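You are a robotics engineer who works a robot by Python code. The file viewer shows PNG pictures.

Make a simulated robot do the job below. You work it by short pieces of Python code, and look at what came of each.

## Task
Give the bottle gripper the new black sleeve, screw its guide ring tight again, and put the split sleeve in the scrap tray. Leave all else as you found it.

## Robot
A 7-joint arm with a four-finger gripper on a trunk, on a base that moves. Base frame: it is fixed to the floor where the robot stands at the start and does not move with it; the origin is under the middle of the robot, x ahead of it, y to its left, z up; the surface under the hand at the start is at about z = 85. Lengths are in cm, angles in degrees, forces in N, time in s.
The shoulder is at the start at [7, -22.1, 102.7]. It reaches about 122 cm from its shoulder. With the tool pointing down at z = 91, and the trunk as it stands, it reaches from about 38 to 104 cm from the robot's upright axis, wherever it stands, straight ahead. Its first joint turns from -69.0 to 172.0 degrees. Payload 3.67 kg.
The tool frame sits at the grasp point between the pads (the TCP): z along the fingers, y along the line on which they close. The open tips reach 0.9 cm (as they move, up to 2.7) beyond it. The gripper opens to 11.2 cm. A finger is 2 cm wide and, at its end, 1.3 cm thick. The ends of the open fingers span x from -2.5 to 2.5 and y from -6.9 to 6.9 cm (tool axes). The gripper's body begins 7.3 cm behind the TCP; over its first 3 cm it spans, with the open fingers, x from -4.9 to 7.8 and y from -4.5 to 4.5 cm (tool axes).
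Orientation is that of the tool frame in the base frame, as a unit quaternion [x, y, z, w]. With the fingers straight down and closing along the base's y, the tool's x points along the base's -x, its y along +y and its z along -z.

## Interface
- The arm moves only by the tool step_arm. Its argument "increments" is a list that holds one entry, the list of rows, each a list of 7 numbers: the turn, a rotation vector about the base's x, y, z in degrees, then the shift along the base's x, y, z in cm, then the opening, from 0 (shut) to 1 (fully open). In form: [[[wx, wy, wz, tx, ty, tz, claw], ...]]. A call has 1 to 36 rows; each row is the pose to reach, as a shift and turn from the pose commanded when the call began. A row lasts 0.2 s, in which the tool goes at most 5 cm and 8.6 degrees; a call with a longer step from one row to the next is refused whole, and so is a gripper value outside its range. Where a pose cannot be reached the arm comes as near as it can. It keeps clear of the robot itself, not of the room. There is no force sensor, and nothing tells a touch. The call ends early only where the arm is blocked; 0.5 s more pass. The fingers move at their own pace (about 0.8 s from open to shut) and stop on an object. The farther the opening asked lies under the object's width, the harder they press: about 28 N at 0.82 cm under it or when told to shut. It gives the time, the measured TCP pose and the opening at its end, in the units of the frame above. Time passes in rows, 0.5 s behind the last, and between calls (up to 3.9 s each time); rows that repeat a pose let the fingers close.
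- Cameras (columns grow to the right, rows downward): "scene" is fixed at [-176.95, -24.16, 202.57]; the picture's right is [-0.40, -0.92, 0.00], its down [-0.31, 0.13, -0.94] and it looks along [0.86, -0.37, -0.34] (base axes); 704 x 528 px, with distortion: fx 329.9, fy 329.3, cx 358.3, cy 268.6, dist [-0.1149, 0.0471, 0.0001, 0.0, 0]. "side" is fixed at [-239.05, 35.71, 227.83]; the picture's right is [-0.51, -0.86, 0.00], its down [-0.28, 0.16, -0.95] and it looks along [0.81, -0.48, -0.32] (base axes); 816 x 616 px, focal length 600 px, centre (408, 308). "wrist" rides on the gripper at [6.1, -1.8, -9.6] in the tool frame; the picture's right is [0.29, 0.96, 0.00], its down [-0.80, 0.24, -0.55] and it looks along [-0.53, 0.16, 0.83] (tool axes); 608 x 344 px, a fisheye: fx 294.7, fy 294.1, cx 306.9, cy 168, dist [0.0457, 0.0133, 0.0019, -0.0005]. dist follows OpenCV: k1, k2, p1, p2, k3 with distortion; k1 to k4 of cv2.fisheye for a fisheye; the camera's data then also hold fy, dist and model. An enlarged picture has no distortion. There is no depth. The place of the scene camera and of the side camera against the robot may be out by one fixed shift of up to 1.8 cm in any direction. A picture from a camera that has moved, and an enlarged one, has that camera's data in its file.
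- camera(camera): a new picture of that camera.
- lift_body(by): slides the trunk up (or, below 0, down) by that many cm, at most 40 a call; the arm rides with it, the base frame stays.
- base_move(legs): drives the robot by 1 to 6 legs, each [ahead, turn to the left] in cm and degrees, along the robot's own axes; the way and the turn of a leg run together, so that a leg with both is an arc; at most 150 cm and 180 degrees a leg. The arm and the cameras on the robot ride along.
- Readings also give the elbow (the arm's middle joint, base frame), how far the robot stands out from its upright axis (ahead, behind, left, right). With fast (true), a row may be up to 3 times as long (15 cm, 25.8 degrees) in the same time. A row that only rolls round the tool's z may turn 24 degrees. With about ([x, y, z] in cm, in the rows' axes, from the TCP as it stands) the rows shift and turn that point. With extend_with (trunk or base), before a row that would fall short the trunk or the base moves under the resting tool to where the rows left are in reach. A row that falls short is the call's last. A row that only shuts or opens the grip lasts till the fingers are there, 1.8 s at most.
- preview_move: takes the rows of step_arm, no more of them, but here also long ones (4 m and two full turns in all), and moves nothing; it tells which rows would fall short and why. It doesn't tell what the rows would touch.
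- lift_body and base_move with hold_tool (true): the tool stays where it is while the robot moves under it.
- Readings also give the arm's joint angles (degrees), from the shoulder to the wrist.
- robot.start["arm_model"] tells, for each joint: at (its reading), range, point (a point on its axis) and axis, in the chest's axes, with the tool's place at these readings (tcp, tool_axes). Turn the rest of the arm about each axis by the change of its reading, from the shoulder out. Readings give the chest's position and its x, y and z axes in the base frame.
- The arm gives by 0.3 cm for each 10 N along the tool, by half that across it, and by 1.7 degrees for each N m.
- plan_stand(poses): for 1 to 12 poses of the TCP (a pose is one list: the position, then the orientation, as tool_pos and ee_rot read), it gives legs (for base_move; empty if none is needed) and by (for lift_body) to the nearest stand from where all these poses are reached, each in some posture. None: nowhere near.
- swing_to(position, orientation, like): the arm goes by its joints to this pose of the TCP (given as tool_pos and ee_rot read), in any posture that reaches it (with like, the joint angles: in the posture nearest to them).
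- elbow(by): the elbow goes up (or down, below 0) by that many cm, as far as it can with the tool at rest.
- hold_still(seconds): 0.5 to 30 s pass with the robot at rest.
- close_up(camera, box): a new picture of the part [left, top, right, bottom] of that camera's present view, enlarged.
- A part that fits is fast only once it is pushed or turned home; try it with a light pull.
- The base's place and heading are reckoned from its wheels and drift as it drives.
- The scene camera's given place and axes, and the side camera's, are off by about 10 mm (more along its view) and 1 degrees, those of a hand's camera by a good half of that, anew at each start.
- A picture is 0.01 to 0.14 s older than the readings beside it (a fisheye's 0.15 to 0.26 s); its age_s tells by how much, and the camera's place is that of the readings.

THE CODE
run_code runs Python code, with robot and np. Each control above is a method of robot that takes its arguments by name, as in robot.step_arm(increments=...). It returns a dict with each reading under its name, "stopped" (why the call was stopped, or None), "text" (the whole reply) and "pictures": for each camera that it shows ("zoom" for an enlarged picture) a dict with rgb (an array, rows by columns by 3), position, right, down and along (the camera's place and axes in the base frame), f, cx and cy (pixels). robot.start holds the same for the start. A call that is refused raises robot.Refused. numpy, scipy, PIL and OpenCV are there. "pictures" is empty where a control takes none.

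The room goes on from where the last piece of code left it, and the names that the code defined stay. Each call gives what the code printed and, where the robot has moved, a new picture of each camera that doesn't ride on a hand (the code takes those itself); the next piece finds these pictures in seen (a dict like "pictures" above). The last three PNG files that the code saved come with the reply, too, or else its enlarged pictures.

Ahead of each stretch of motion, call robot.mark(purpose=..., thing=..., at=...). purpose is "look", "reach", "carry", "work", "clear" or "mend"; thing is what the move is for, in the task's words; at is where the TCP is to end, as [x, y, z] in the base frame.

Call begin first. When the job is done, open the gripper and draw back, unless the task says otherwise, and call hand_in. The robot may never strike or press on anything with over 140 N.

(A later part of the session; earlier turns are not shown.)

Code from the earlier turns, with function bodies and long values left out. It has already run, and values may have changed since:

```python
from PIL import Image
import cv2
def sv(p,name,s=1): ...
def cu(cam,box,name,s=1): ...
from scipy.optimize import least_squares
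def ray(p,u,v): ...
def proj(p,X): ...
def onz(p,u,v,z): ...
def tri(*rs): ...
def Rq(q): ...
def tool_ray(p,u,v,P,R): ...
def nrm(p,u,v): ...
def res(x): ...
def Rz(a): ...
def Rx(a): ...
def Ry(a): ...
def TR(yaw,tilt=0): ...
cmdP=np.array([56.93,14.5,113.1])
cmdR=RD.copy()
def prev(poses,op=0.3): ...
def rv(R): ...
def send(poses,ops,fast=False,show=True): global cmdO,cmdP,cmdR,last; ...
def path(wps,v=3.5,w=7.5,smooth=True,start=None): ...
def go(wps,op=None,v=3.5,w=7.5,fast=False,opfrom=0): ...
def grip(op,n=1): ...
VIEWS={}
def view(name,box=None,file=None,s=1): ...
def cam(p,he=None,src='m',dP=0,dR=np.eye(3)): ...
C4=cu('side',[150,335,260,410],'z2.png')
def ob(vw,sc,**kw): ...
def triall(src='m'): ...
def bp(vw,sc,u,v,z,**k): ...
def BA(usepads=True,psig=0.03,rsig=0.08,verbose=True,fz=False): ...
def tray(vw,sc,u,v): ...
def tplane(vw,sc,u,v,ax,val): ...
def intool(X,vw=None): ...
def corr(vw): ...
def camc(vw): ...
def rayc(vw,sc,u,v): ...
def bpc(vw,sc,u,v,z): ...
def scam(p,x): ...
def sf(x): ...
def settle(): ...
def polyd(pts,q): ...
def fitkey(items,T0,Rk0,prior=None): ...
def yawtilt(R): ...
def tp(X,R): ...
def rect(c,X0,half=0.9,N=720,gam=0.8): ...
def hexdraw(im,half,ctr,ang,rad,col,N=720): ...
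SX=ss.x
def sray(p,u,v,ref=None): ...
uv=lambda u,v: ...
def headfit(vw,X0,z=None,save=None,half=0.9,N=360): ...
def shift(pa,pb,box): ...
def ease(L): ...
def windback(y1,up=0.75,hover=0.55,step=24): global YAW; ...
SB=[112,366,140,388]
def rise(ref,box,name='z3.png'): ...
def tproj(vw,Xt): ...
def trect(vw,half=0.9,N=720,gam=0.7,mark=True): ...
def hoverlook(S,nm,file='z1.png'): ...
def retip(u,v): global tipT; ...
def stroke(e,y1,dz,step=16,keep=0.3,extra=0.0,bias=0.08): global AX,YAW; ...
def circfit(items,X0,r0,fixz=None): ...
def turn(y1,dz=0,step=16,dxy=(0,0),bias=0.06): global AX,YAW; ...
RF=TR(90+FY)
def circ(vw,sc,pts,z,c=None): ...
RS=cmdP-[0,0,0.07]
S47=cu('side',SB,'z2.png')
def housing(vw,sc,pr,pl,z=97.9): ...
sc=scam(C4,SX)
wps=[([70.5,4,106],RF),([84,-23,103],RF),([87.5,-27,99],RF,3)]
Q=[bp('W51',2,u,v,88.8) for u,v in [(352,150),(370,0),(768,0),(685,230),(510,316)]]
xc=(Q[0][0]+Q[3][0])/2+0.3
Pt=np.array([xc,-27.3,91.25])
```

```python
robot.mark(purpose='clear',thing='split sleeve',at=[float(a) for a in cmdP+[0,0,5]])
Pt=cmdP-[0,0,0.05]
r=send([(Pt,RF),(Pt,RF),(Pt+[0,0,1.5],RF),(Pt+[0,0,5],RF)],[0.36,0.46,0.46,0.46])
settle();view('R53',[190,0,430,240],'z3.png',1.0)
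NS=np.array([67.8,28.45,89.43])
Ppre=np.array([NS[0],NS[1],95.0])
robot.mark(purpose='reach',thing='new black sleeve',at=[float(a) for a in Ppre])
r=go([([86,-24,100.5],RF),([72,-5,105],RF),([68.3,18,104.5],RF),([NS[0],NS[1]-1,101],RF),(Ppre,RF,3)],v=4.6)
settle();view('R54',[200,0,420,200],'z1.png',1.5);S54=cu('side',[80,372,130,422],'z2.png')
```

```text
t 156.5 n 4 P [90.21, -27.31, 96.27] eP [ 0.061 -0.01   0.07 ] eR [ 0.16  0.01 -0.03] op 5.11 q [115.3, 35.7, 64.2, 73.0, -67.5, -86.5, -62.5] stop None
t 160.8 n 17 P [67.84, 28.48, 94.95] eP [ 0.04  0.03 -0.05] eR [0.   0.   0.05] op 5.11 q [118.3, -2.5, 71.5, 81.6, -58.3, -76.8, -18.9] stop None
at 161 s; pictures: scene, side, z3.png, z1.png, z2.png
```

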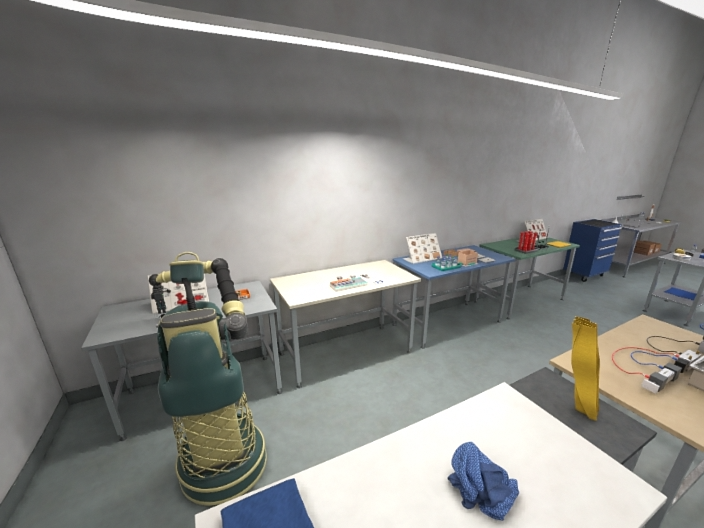

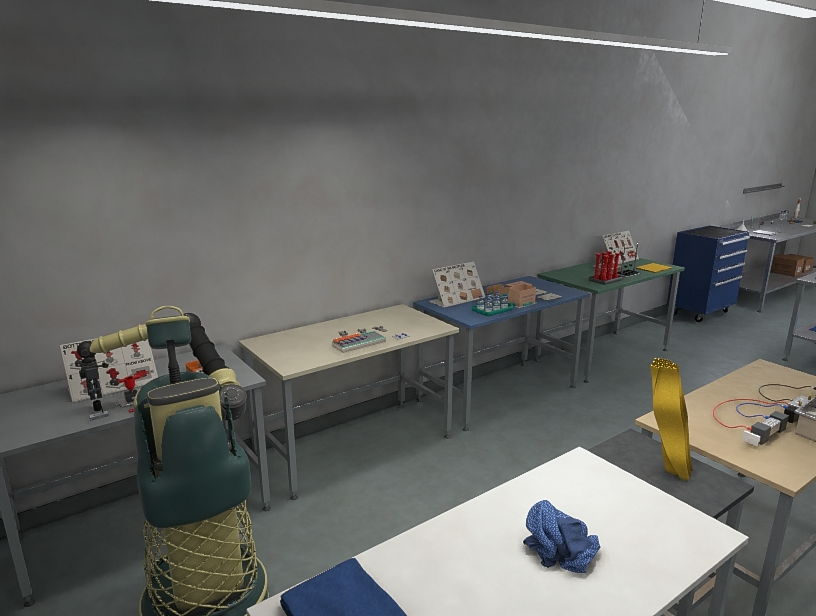

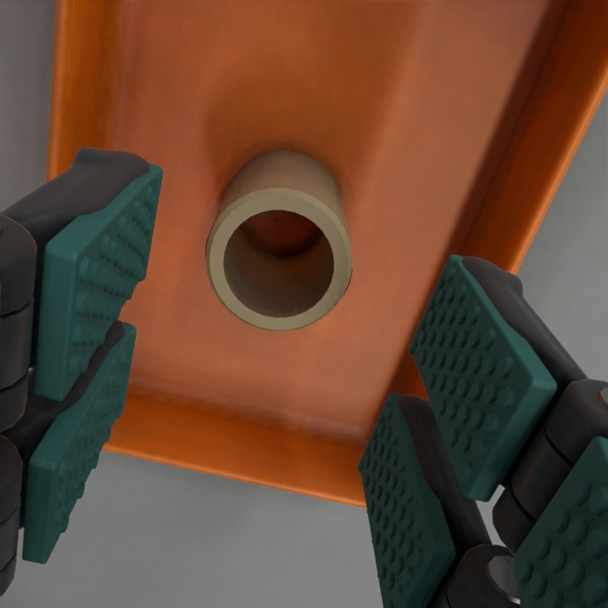

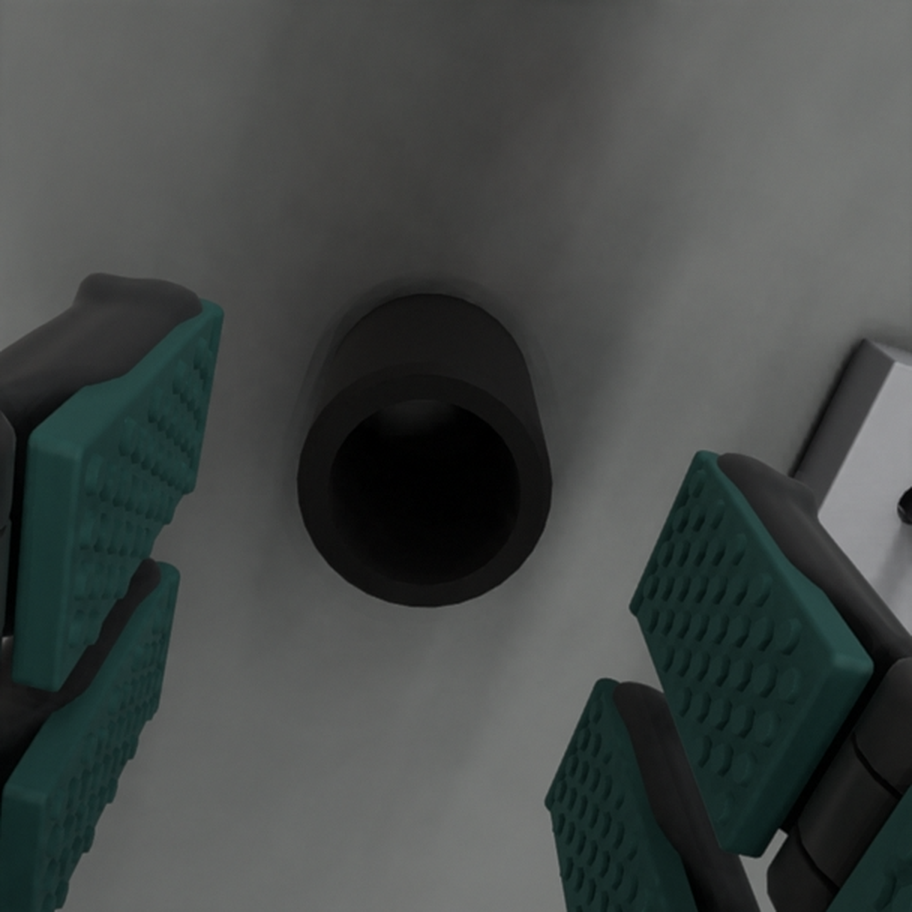

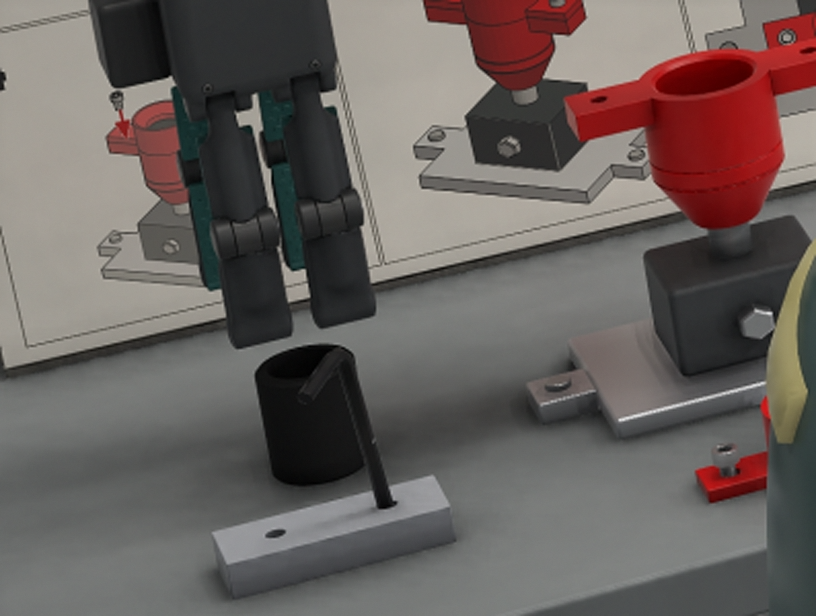

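```python
c_=circ('R54',1.5,[(331,485),(424,399),(520,490),(425,584)],89.43);t=intool(c_[0]);print(c_,t)
c2=circ('R49',1.2,[(236,432),(326,355),(416,437),(328,515)],99.3);print('old',c2,intool(c2[0],'R49'))
Pg=cmdP+cmdR@(t*[1,1,0])*0.8;Pg[2]=90.85
robot.mark(purpose='reach',thing='new black sleeve',at=[float(a) for a in Pg])
r=go([(Pg,RF)],v=2,op=0.42)
settle();view('R55',[190,0,430,240],'z1.png',1.2)
```

```text
(array([67.689, 28.439, 89.43 ]), np.float64(1.3423094640451032), array([-0.01,  0.01, -0.01,  0.01])) [0.029 0.154 5.52 ]
old (array([68.735, 12.313, 99.3  ]), np.float64(1.3488405998177986), array([-0.,  0., -0.,  0.])) [-0.025  0.001  1.45 ]
t 162.1 n 4 P [67.67, 28.42, 90.68] eP [-0.009  0.003 -0.17 ] eR [ 0.    0.   -0.03] op 4.75 q [116.3, -2.7, 69.6, 83.3, -60.1, -73.9, -17.7] stop None
at 162 s; pictures: scene, side, z1.png
```

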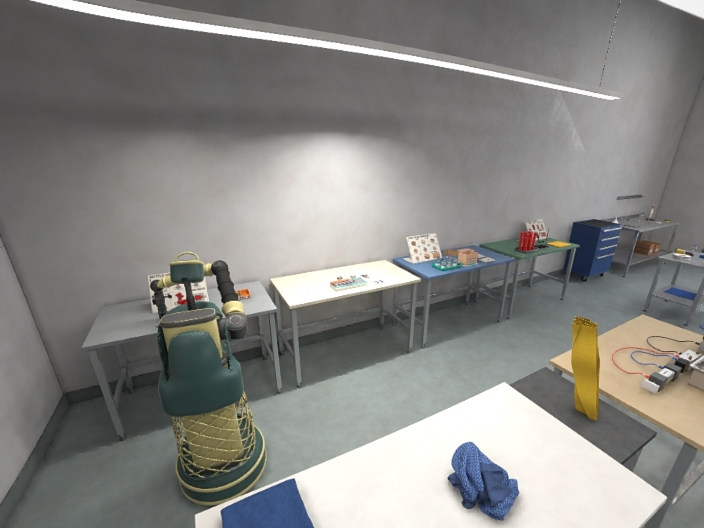

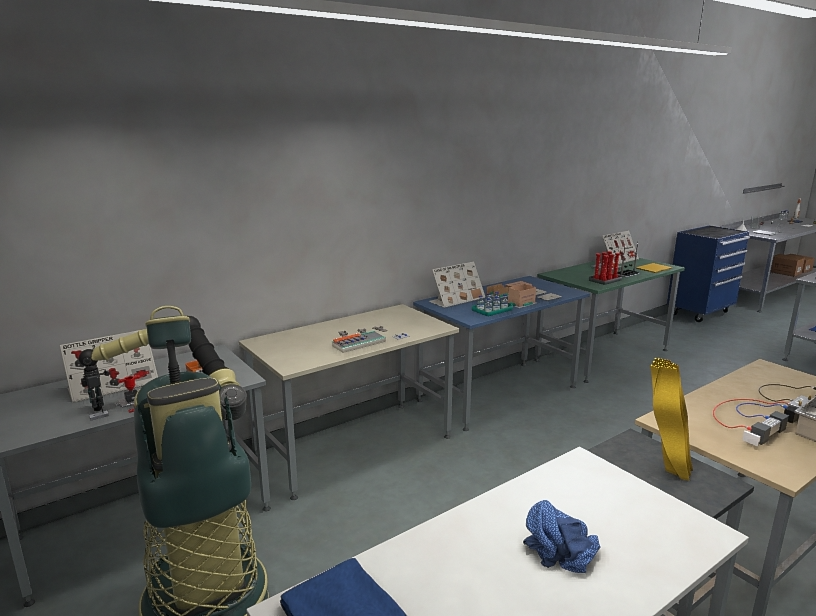

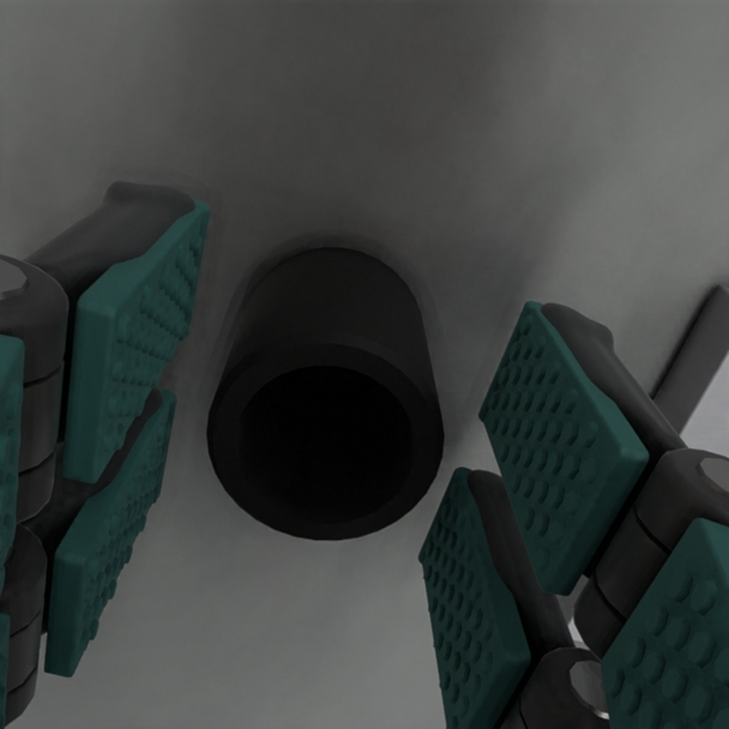

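```python
robot.mark(purpose='reach',thing='new black sleeve',at=[float(a) for a in cmdP])
r=grip(0.2)
HC=np.array([68.80,12.42,0])
Ph=np.array([HC[0],HC[1],104.6])
robot.mark(purpose='carry',thing='new black sleeve',at=[float(a) for a in Ph])
r=go([(cmdP+[0,0,3],RF,2.5),([67.9,27.3,103],RF),([68.1,23.5,106],RF),([HC[0],HC[1]+1.0,106],RF),(Ph,RF,2)],v=4)
settle();view('R56',[190,0,430,240],'z1.png',1.2);S56=cu('side',SB,'z2.png')
```

```text
t 162.6 n 1 P [67.73, 28.43, 90.78] eP [ 0.051  0.013 -0.07 ] eR [ 0.    0.   -0.03] op 3.44 q [116.3, -2.7, 69.6, 83.2, -60.1, -73.9, -17.8] stop None
t 165.2 n 10 P [68.78, 12.24, 104.58] eP [-0.02 -0.18 -0.02] eR [ 0.    0.   -0.03] op 3.44 q [124.5, 14.4, 73.0, 92.0, -56.7, -82.8, -24.2] stop None
at 165 s; pictures: scene, side, z1.png, z2.png
```

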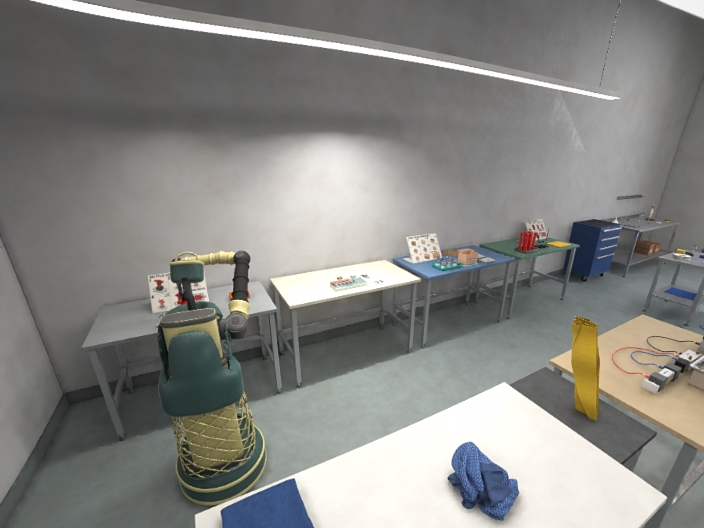

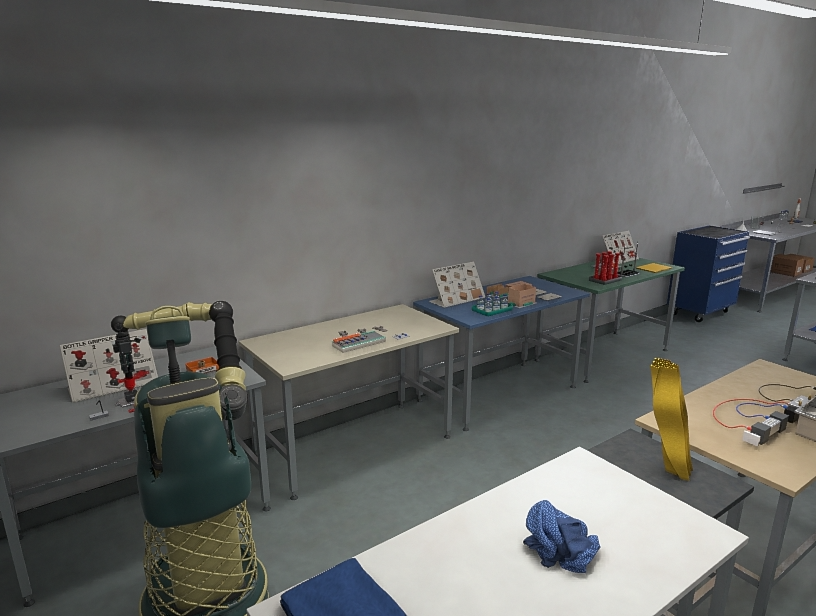

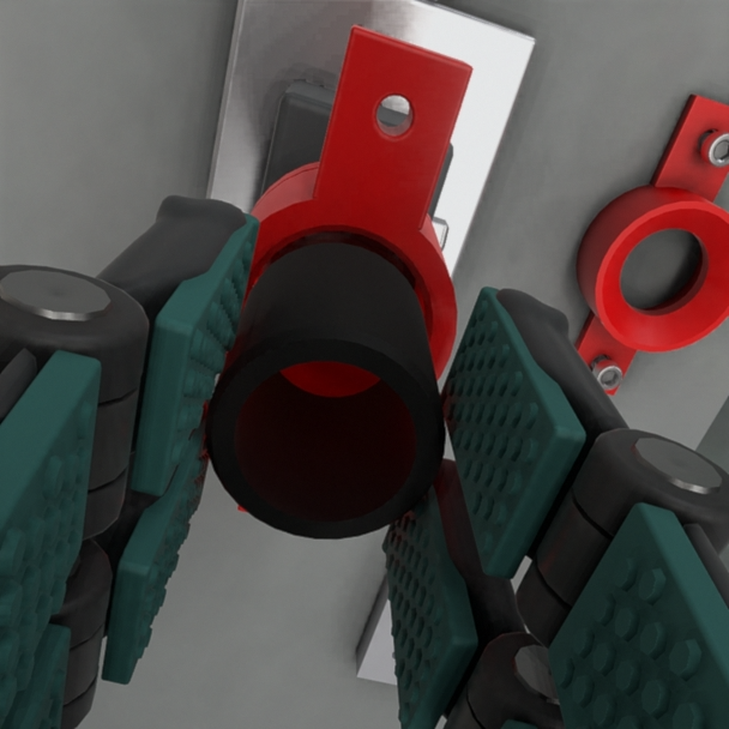

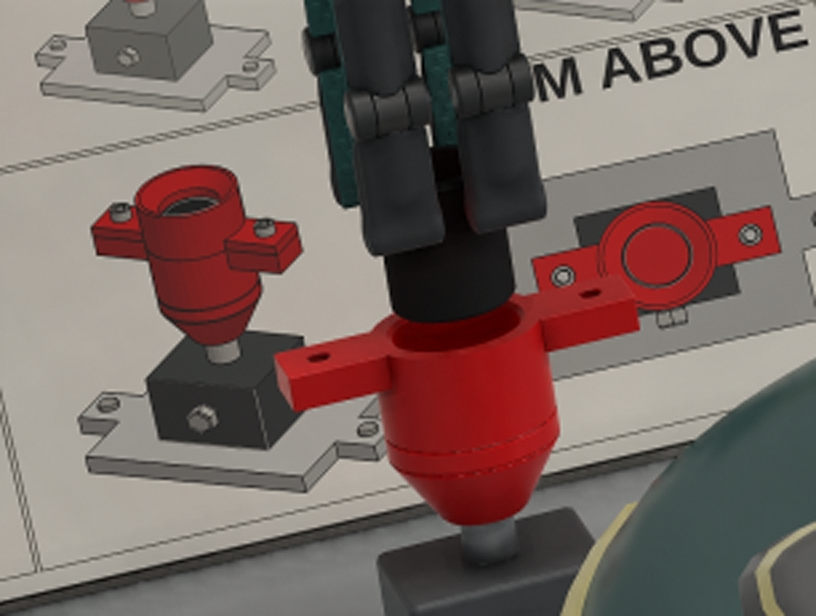

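```python
def tcirc(vw,sc,pts,z,rad=None):
    Q=np.array([tplane(vw,sc,u,v,2,z)[:2] for u,v in pts])
    s=least_squares(lambda x:np.linalg.norm(Q-x[:2],axis=1)-(x[2] if rad is None else rad),[0,0,1.5]);return s.x.round(3),s.fun.round(2)
print('new top',tcirc('R56',1.2,[(235,440),(326,361),(416,442),(328,521)],1.35))
print('new bottom',tcirc('R56',1.2,[(281,374),(330,396),(380,379)],5.85,1.35))
print('old top',tcirc('R50',1.2,[(236,432),(326,355),(416,437),(328,515)],1.45),'old bottom',tcirc('R50',1.2,[(283,367),(331,390),(379,374)],5.95,1.35))
for vw,h,zt in [('R56',(394,115),104.6-97.85),('R50',(393,106),105.2-97.85),('R49',(404,143),100.7-97.85)]:
    print(vw,tplane(vw,1.2,*h,2,zt)-[4.0,-0.03,0])
housing('R49',1.2,(404,143),(277,582))
```

```text
new top (array([-0.072,  0.01 ,  1.35 ]), array([-0.,  0., -0.,  0.]))
new bottom (array([-0.046, -0.04 ,  1.5  ]), array([ 0.01, -0.01,  0.01]))
old top (array([-0.025,  0.001,  1.349]), array([-0.,  0., -0.,  0.])) old bottom (array([ 0.061, -0.038,  1.5  ]), array([-0.,  0., -0.]))
R56 [-0.136  0.035  6.75 ]
R50 [-0.06   0.014  7.35 ]
R49 [-0.03  -0.001  2.85 ]
k 0.9997 tool [-0.031  0.009  2.85 ] [-0.03   0.009  2.847] ang -0.57
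at 165 s; pictures: none, as the robot has not moved
```

```python
Pa=cmdP+cmdR@np.array([-0.07,0.04,0])
robot.mark(purpose='work',thing='new black sleeve',at=[float(Pa[0]),float(Pa[1]),100.45])
zs=[104.3,103.8,103.3,102.6,101.9,101.3,100.8,100.45]
r=send([(np.array([Pa[0],Pa[1],z]),RF) for z in zs],[0.2]*len(zs))
settle();view('R57',[190,0,430,240],'z1.png',1.2);S57=cu('side',SB,'z2.png')
```

```text
t 167.0 n 8 P [68.75, 12.38, 100.76] eP [-0.005 -0.107  0.31 ] eR [ 0.01 -0.16 -0.03] op 3.44 q [122.9, 14.4, 71.4, 94.0, -58.5, -79.8, -23.0] stop None
at 167 s; pictures: scene, side, z1.png, z2.png
```

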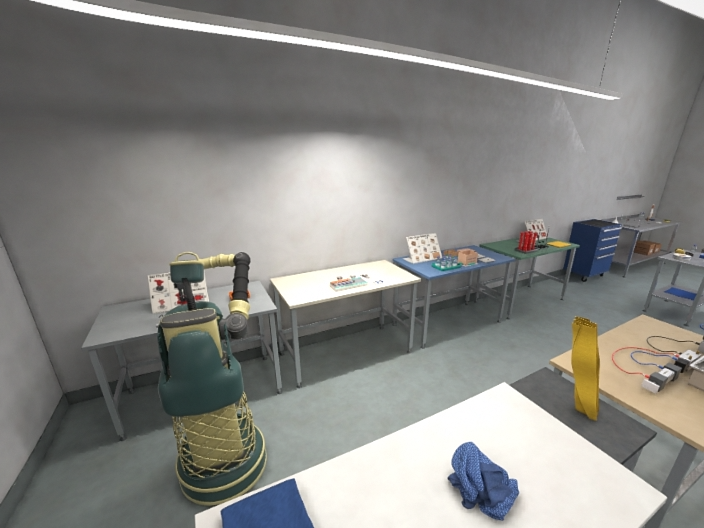

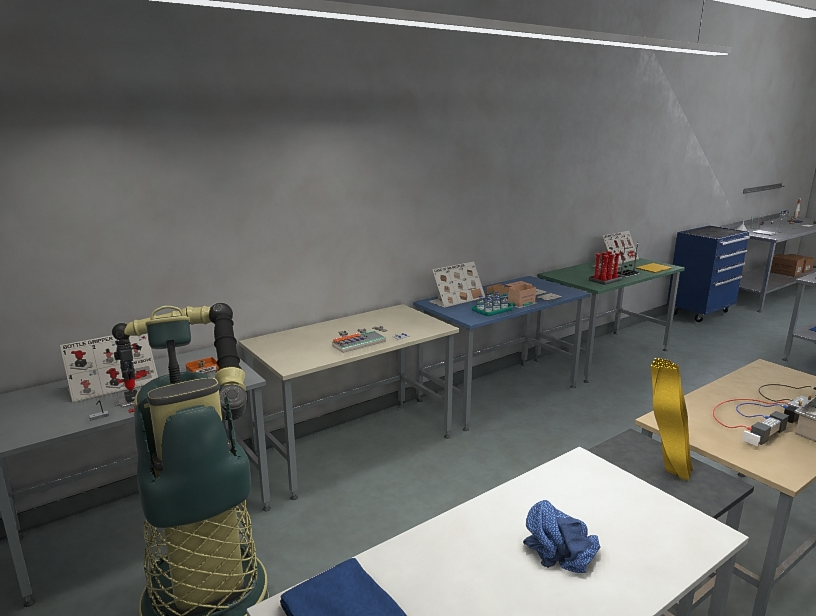

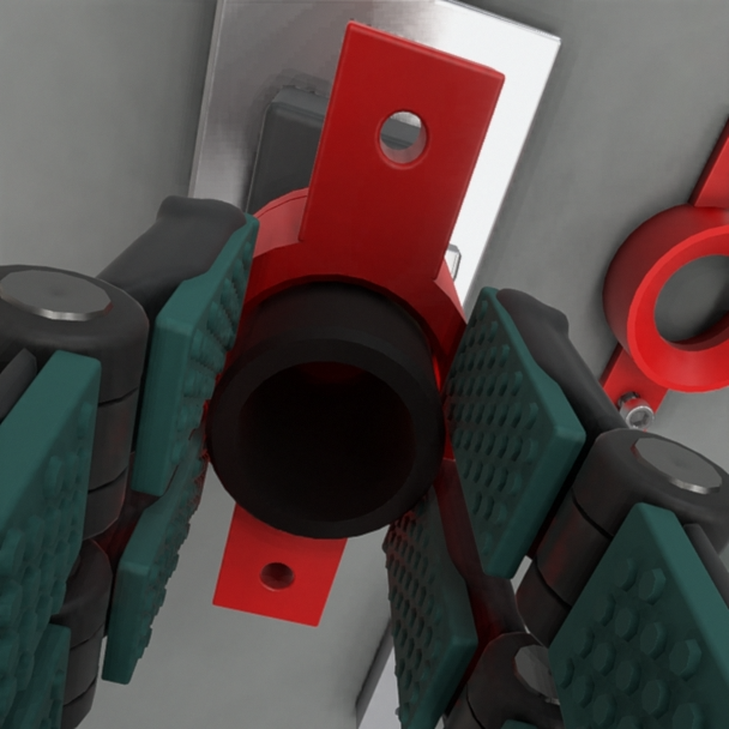

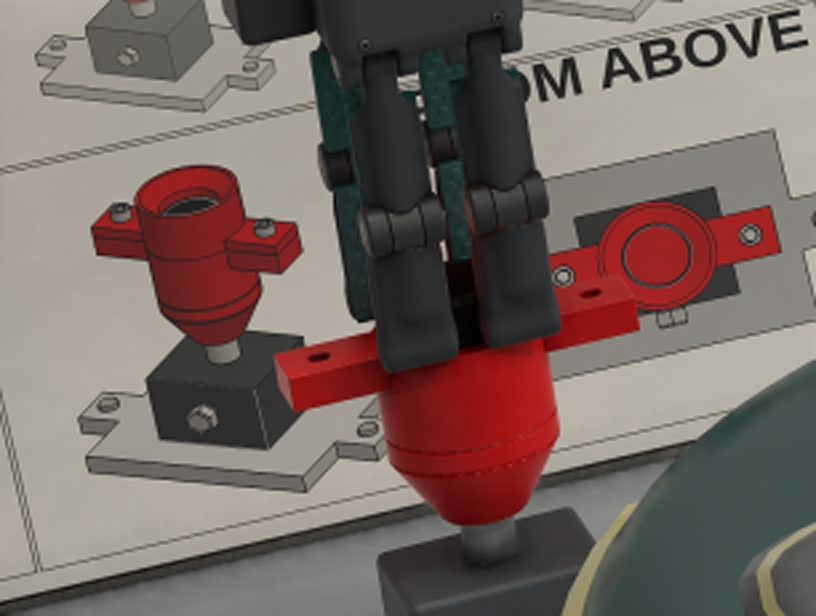

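```python
def edgecirc(vw,c0,z,r0,dr=0.18,chan=None,sign=0,amin=0,amax=360):
    "circle on the tool plane z from the strongest radial edges"
    p=VIEWS[vw];g=cv2.GaussianBlur((p['rgb'].astype('f4').mean(2) if chan is None else p['rgb'][...,chan].astype('f4')),(0,0),0.8);g=np.sqrt(g)
    c=np.array(c0,float);rr=np.linspace(r0-dr,r0+dr,61)
    for it in range(2):
        pts=[]
        for a in np.radians(np.arange(amin,amax,5)):
            Q=c+rr[:,None]*[np.cos(a),np.sin(a)];uv_=np.array([tproj(vw,[q[0],q[1],z]) for q in Q]).astype('f4')
            s_=cv2.remap(g,uv_[None,:,0],uv_[None,:,1],cv2.INTER_CUBIC)[0];d=np.gradient(s_);d=np.abs(d) if sign==0 else d*sign
            pts.append(Q[d.argmax()])
        pts=np.array(pts);s=least_squares(lambda x:np.linalg.norm(pts-x[:2],axis=1)-x[2],list(c)+[r0],loss='cauchy',f_scale=0.01);c=s.x[:2]
    return s.x.round(4),np.median(np.abs(s.fun)).round(4)
for vw in ('R49','R50','R56','R57'): print(vw,edgecirc(vw,[-.05,0],1.4,1.35,sign=1))
for vw in ('R49','R57'):
    print(vw,edgecirc(vw,[3.97,-.03],2.85,0.33,dr=.06,chan=0,sign=0),edgecirc(vw,[-4.03,.05],2.85,0.33,dr=.1,chan=0,sign=1))
housing('R57',1.2,(402,137),(277,576))
```

```text
R49 (array([-0.003, -0.007,  1.342]), np.float64(0.0035))
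R50 (array([-0.001, -0.006,  1.342]), np.float64(0.0041))
R56 (array([-0.108,  0.018,  1.359]), np.float64(0.0221))
R57 (array([-0.107,  0.016,  1.359]), np.float64(0.0072))
R49 (array([3.979, 0.007, 0.331]), np.float64(0.0103)) (array([-4.065,  0.052,  0.321]), np.float64(0.0073))
R57 (array([ 3.99 , -0.064,  0.353]), np.float64(0.0114)) (array([-3.896,  0.015,  0.318]), np.float64(0.008))
k 1.0086 tool [ 0.066 -0.031  2.86 ] [ 0.02  -0.022  2.96 ] ang -0.70
at 167 s; pictures: none, as the robot has not moved
```

```python
Pa=cmdP.copy()
robot.mark(purpose='work',thing='new black sleeve',at=[float(Pa[0]),float(Pa[1]),100.0])
zs=[100.3,100.15,100.0,100.0]
r=send([(np.array([Pa[0],Pa[1],z]),RF) for z in zs],[0.2]*len(zs))
settle();view('R58',[190,0,430,240],'z1.png',1.2);S58=cu('side',SB,'z2.png')
print(edgecirc('R58',[-.05,0],1.4,1.35,sign=1),shift(S57,S58,(370,200,560,300)))
```

```text
t 167.9 n 4 P [68.75, 12.38, 100.75] eP [-0.005 -0.107  0.75 ] eR [ 0.01 -0.16 -0.03] op 3.44 q [122.9, 14.3, 71.3, 93.9, -58.5, -79.7, -23.1] stop None
(array([-0.106,  0.018,  1.358]), np.float64(0.0065)) (np.float32(-0.012542725), np.float32(0.10128784), 0.9950513243675232)
at 168 s; pictures: scene, side, z1.png, z2.png
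```

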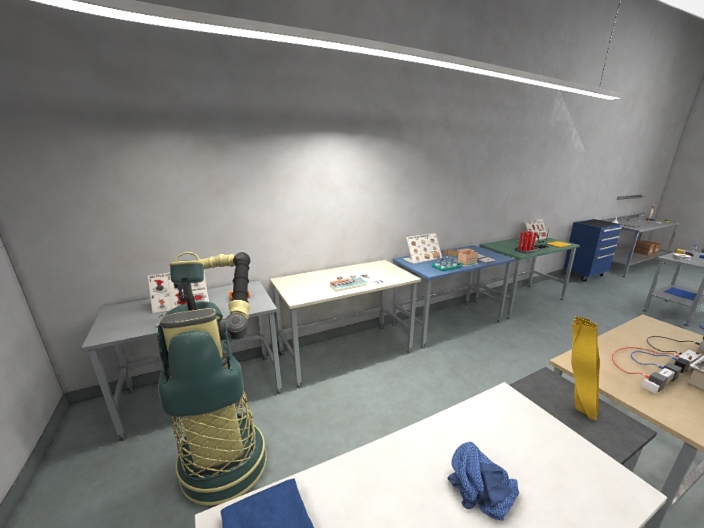

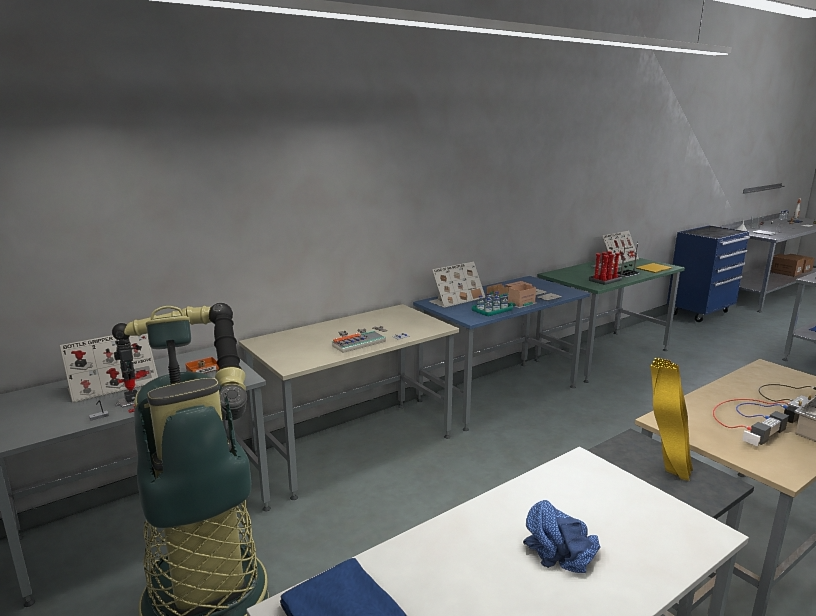

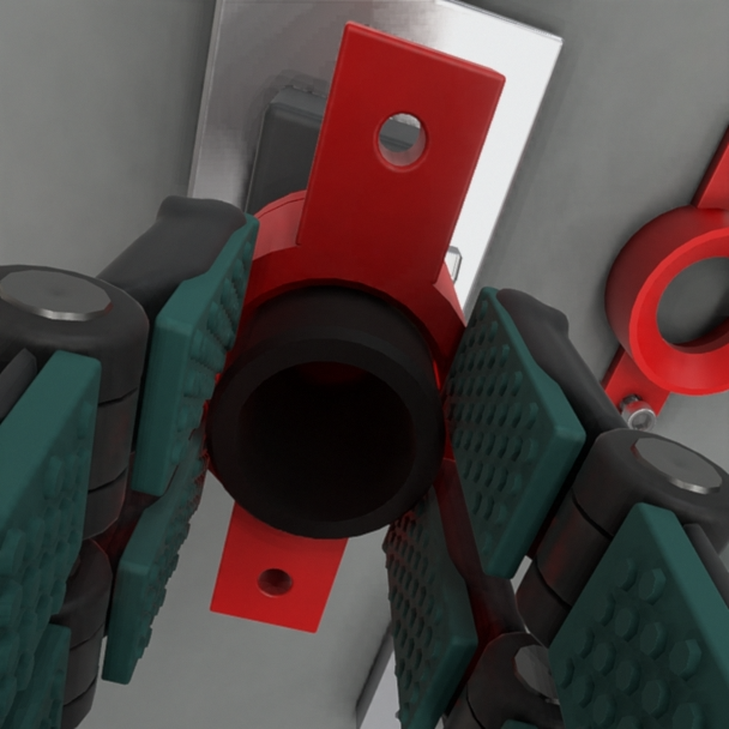

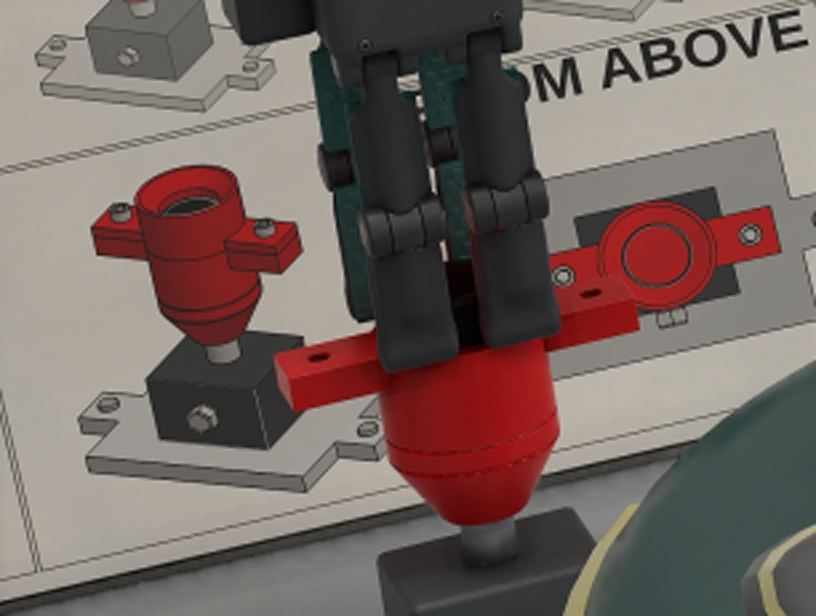

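```python
def settle(n=9):
    for i in range(n): robot.close_up(camera='wrist',box=[280,20,340,80])
robot.mark(purpose='clear',thing='new black sleeve',at=[float(Pa[0]),float(Pa[1]),104.0])
zs=[100.5,100.75,100.75,100.8,102,104];ops=[.2,.2,.4,.46,.46,.46]
r=send([(np.array([Pa[0],Pa[1],z]),RF) for z in zs],ops)
settle();view('R59',[200,0,420,200],'z1.png',1.5);S59=cu('side',SB,None or 'z2.png')
a=np.hstack([S47['rgb'][240:400,370:540],S59['rgb'][240:400,370:540]]);a=(255*(a/255.)**.6).astype('u1');Image.fromarray(a).resize((1360,640),Image.BICUBIC).save('z3.png')
```

```text
t 170.0 n 6 P [68.76, 12.49, 104.0] eP [0.005 0.003 0.   ] eR [-0.08 -0.08 -0.03] op 5.14 q [124.4, 14.2, 72.5, 92.4, -56.9, -82.1, -23.8] stop None
at 170 s; pictures: scene, side, z1.png, z2.png, z3.png
```

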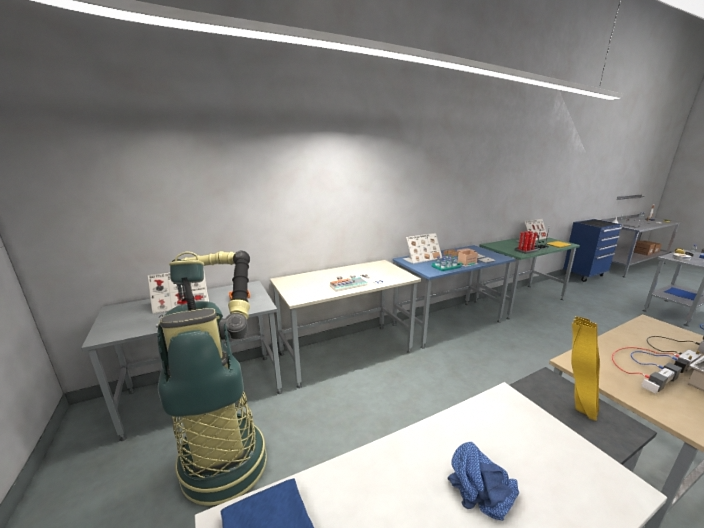

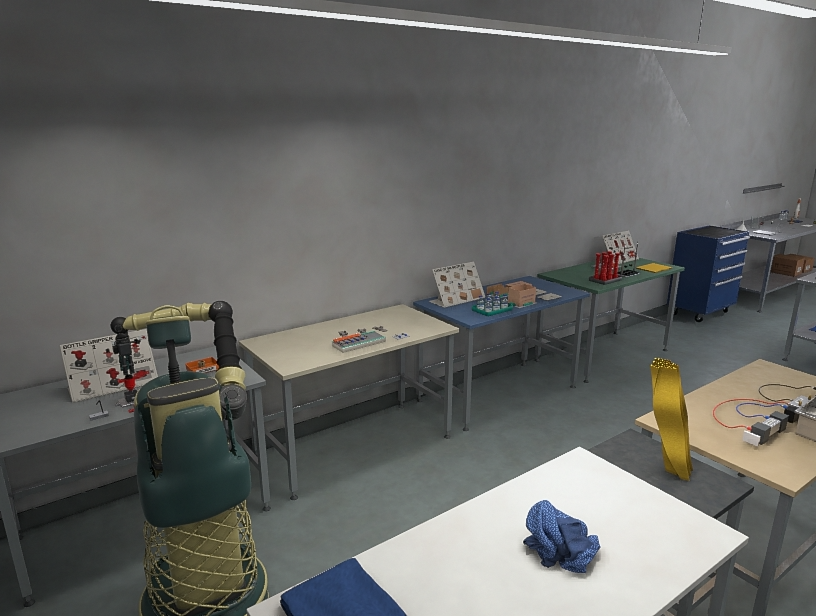

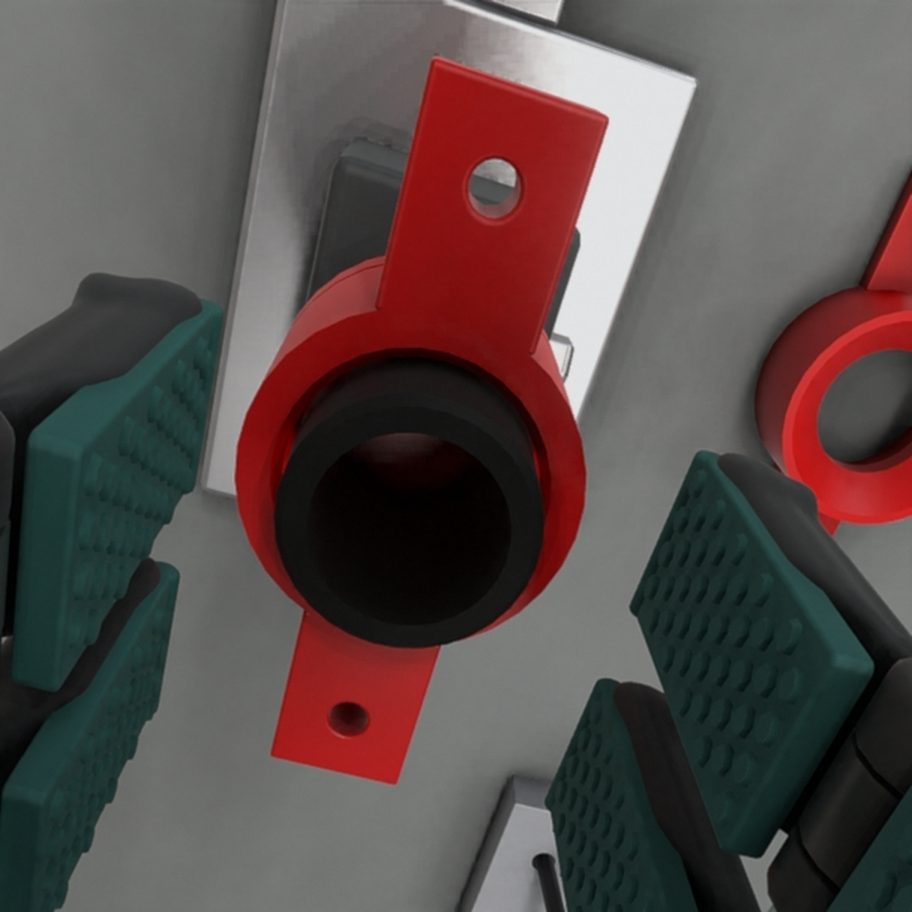

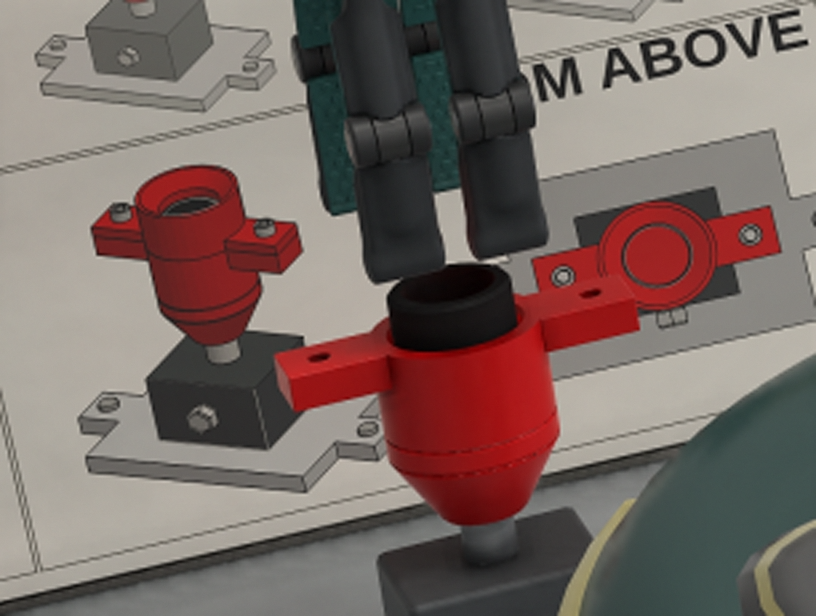

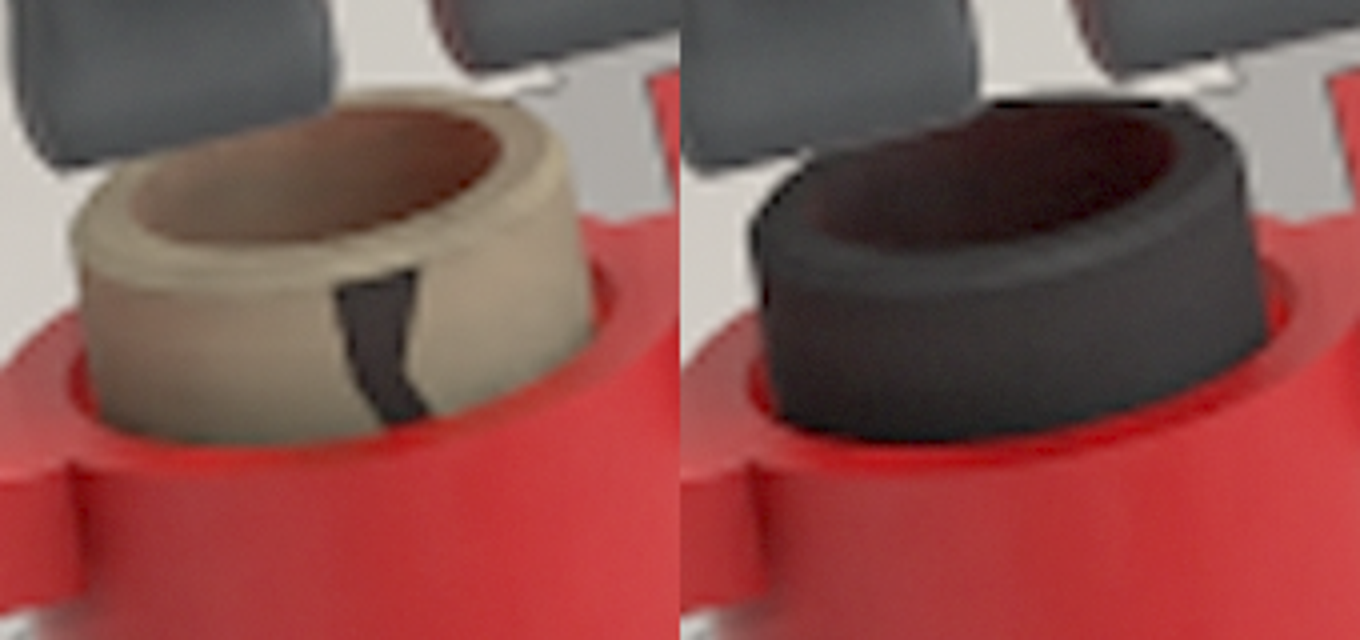

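```python
robot.mark(purpose='reach',thing='guide ring',at=[float(a) for a in RS])
r=go([([63,11.5,104],RF),([RS[0]+.7,RS[1],100],RF),(RS+[0,0,4],RF),(RS,RF,2)],op=0.58,v=4)
settle();view('R60',[190,0,430,240],'z1.png',1.2)
```

```text
t 172.1 n 9 P [57.89, 10.45, 87.66] eP [ 0.09 -0.05 -0.09] eR [-0.08 -0.08 -0.19] op 6.52 q [120.9, 16.6, 65.9, 113.7, -66.7, -66.8, -8.5] stop None
at 172 s; pictures: scene, side, z1.png
```

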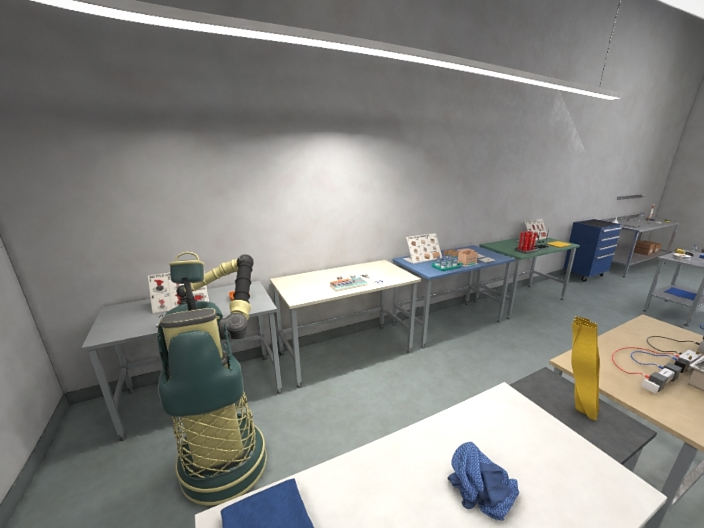

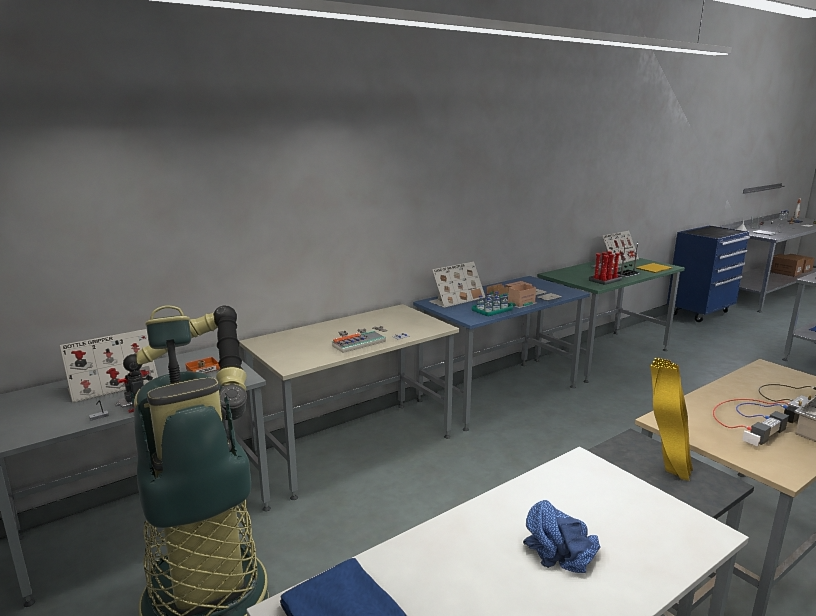

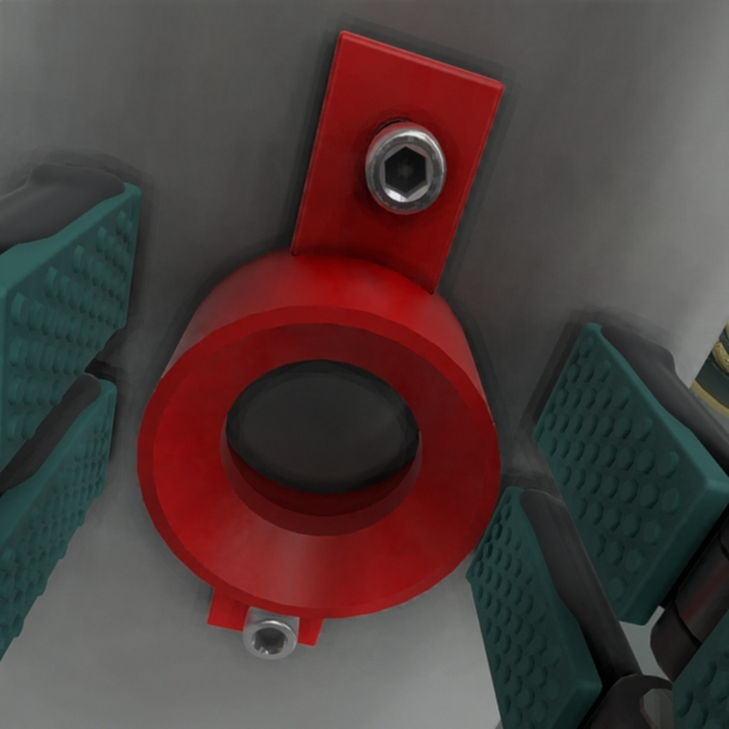

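```python
view('R61',[190,0,430,240],'z1.png',1.2);view('R61b',[290,15,370,95],'z2.png',1.2)
for vw,g in (('R44',[0,0]),('R45',[0,0]),('R60',[.15,0]),('R61',[.15,0])): print(vw,edgecirc(vw,g,-0.15,2.4,dr=.2,chan=1,sign=1,amin=110,amax=250))
def ringpose(vw,sc,pts,z=2.15):
    Q=np.array([tplane(vw,sc,u,v,2,z) for u,v in pts]);m1=(Q[0]+Q[1])/2;m2=(Q[2]+Q[3])/2;L=np.linalg.norm(m1-m2);d=m1-m2
    print(vw,'ctr',Q.mean(0),'len %.3f'%L,'ang %.2f'%np.degrees(np.arctan2(d[1],d[0])));return Q.mean(0),L
ringpose('R44',1.2,[(342,38),(511,92),(206,640),(316,661)])
ringpose('R60',1.2,[(341,30),(505,84),(208,624),(316,646)])
```

```text
R44 (array([-0.124, -0.012,  2.463]), np.float64(0.0055))
R45 (array([-0.117, -0.006,  2.467]), np.float64(0.0044))
R60 (array([ 0.189, -0.1  ,  2.354]), np.float64(0.0049))
R61 (array([ 0.192, -0.099,  2.357]), np.float64(0.0032))
R44 ctr [-0.132 -0.002  2.15 ] len 10.178 ang -0.94
R60 ctr [ 0.103 -0.072  2.15 ] len 9.841 ang -0.98
at 172 s; pictures: z1.png, z2.png
```

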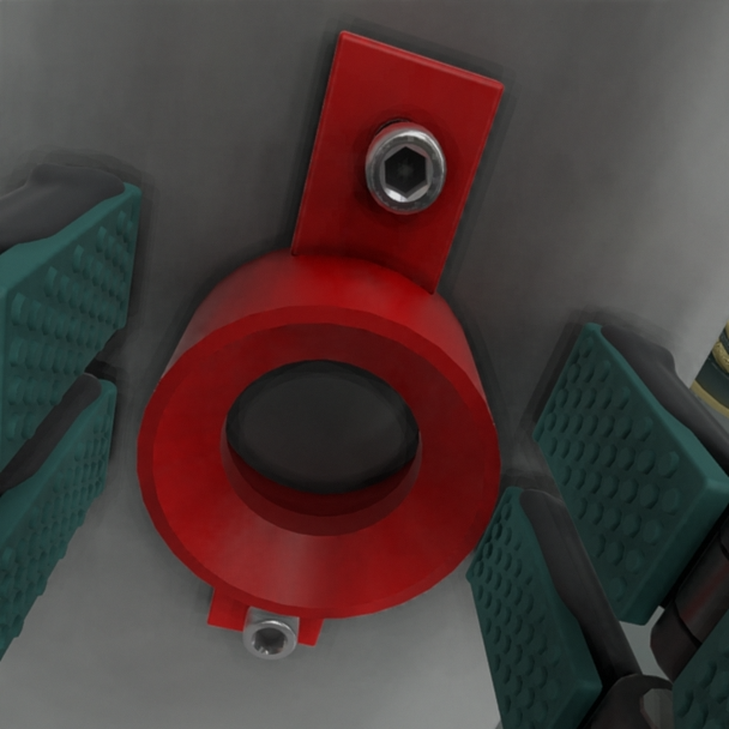

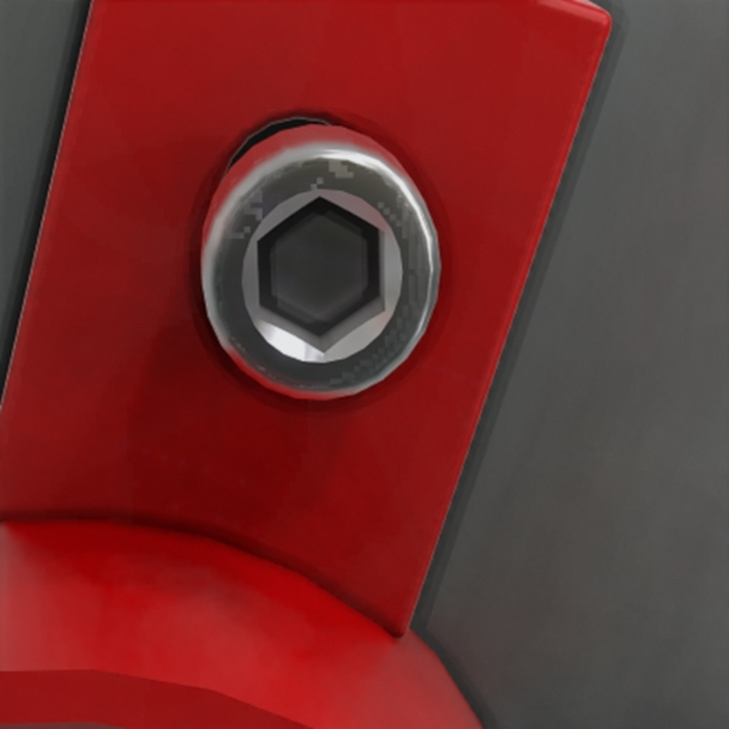

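```python
robot.mark(purpose='reach',thing='guide ring',at=[float(a) for a in cmdP])
r=grip(0.33)
Ph=np.array([68.78,12.42,101.02+2.1])
robot.mark(purpose='carry',thing='guide ring',at=[float(a) for a in Ph])
r=go([(cmdP+[0,0,1.2],RF,0.8),([RS[0]+.3,RS[1],100],RF),([61,11,104.3],RF),([Ph[0]-.5,Ph[1],104.3],RF),(Ph,RF,1.2)],v=3.2)
```

```text
t 172.9 n 1 P [57.87, 10.44, 87.65] eP [ 0.07 -0.06 -0.1 ] eR [-0.08 -0.08 -0.19] op 4.79 q [120.9, 16.6, 65.9, 113.8, -66.7, -66.8, -8.5] stop None
t 175.5 n 11 P [68.78, 12.37, 103.06] eP [ 0.   -0.05 -0.06] eR [-0.08 -0.08 -0.03] op 4.79 q [124.2, 14.3, 72.0, 92.7, -57.1, -81.5, -23.9] stop None
at 176 s; pictures: scene, side
```

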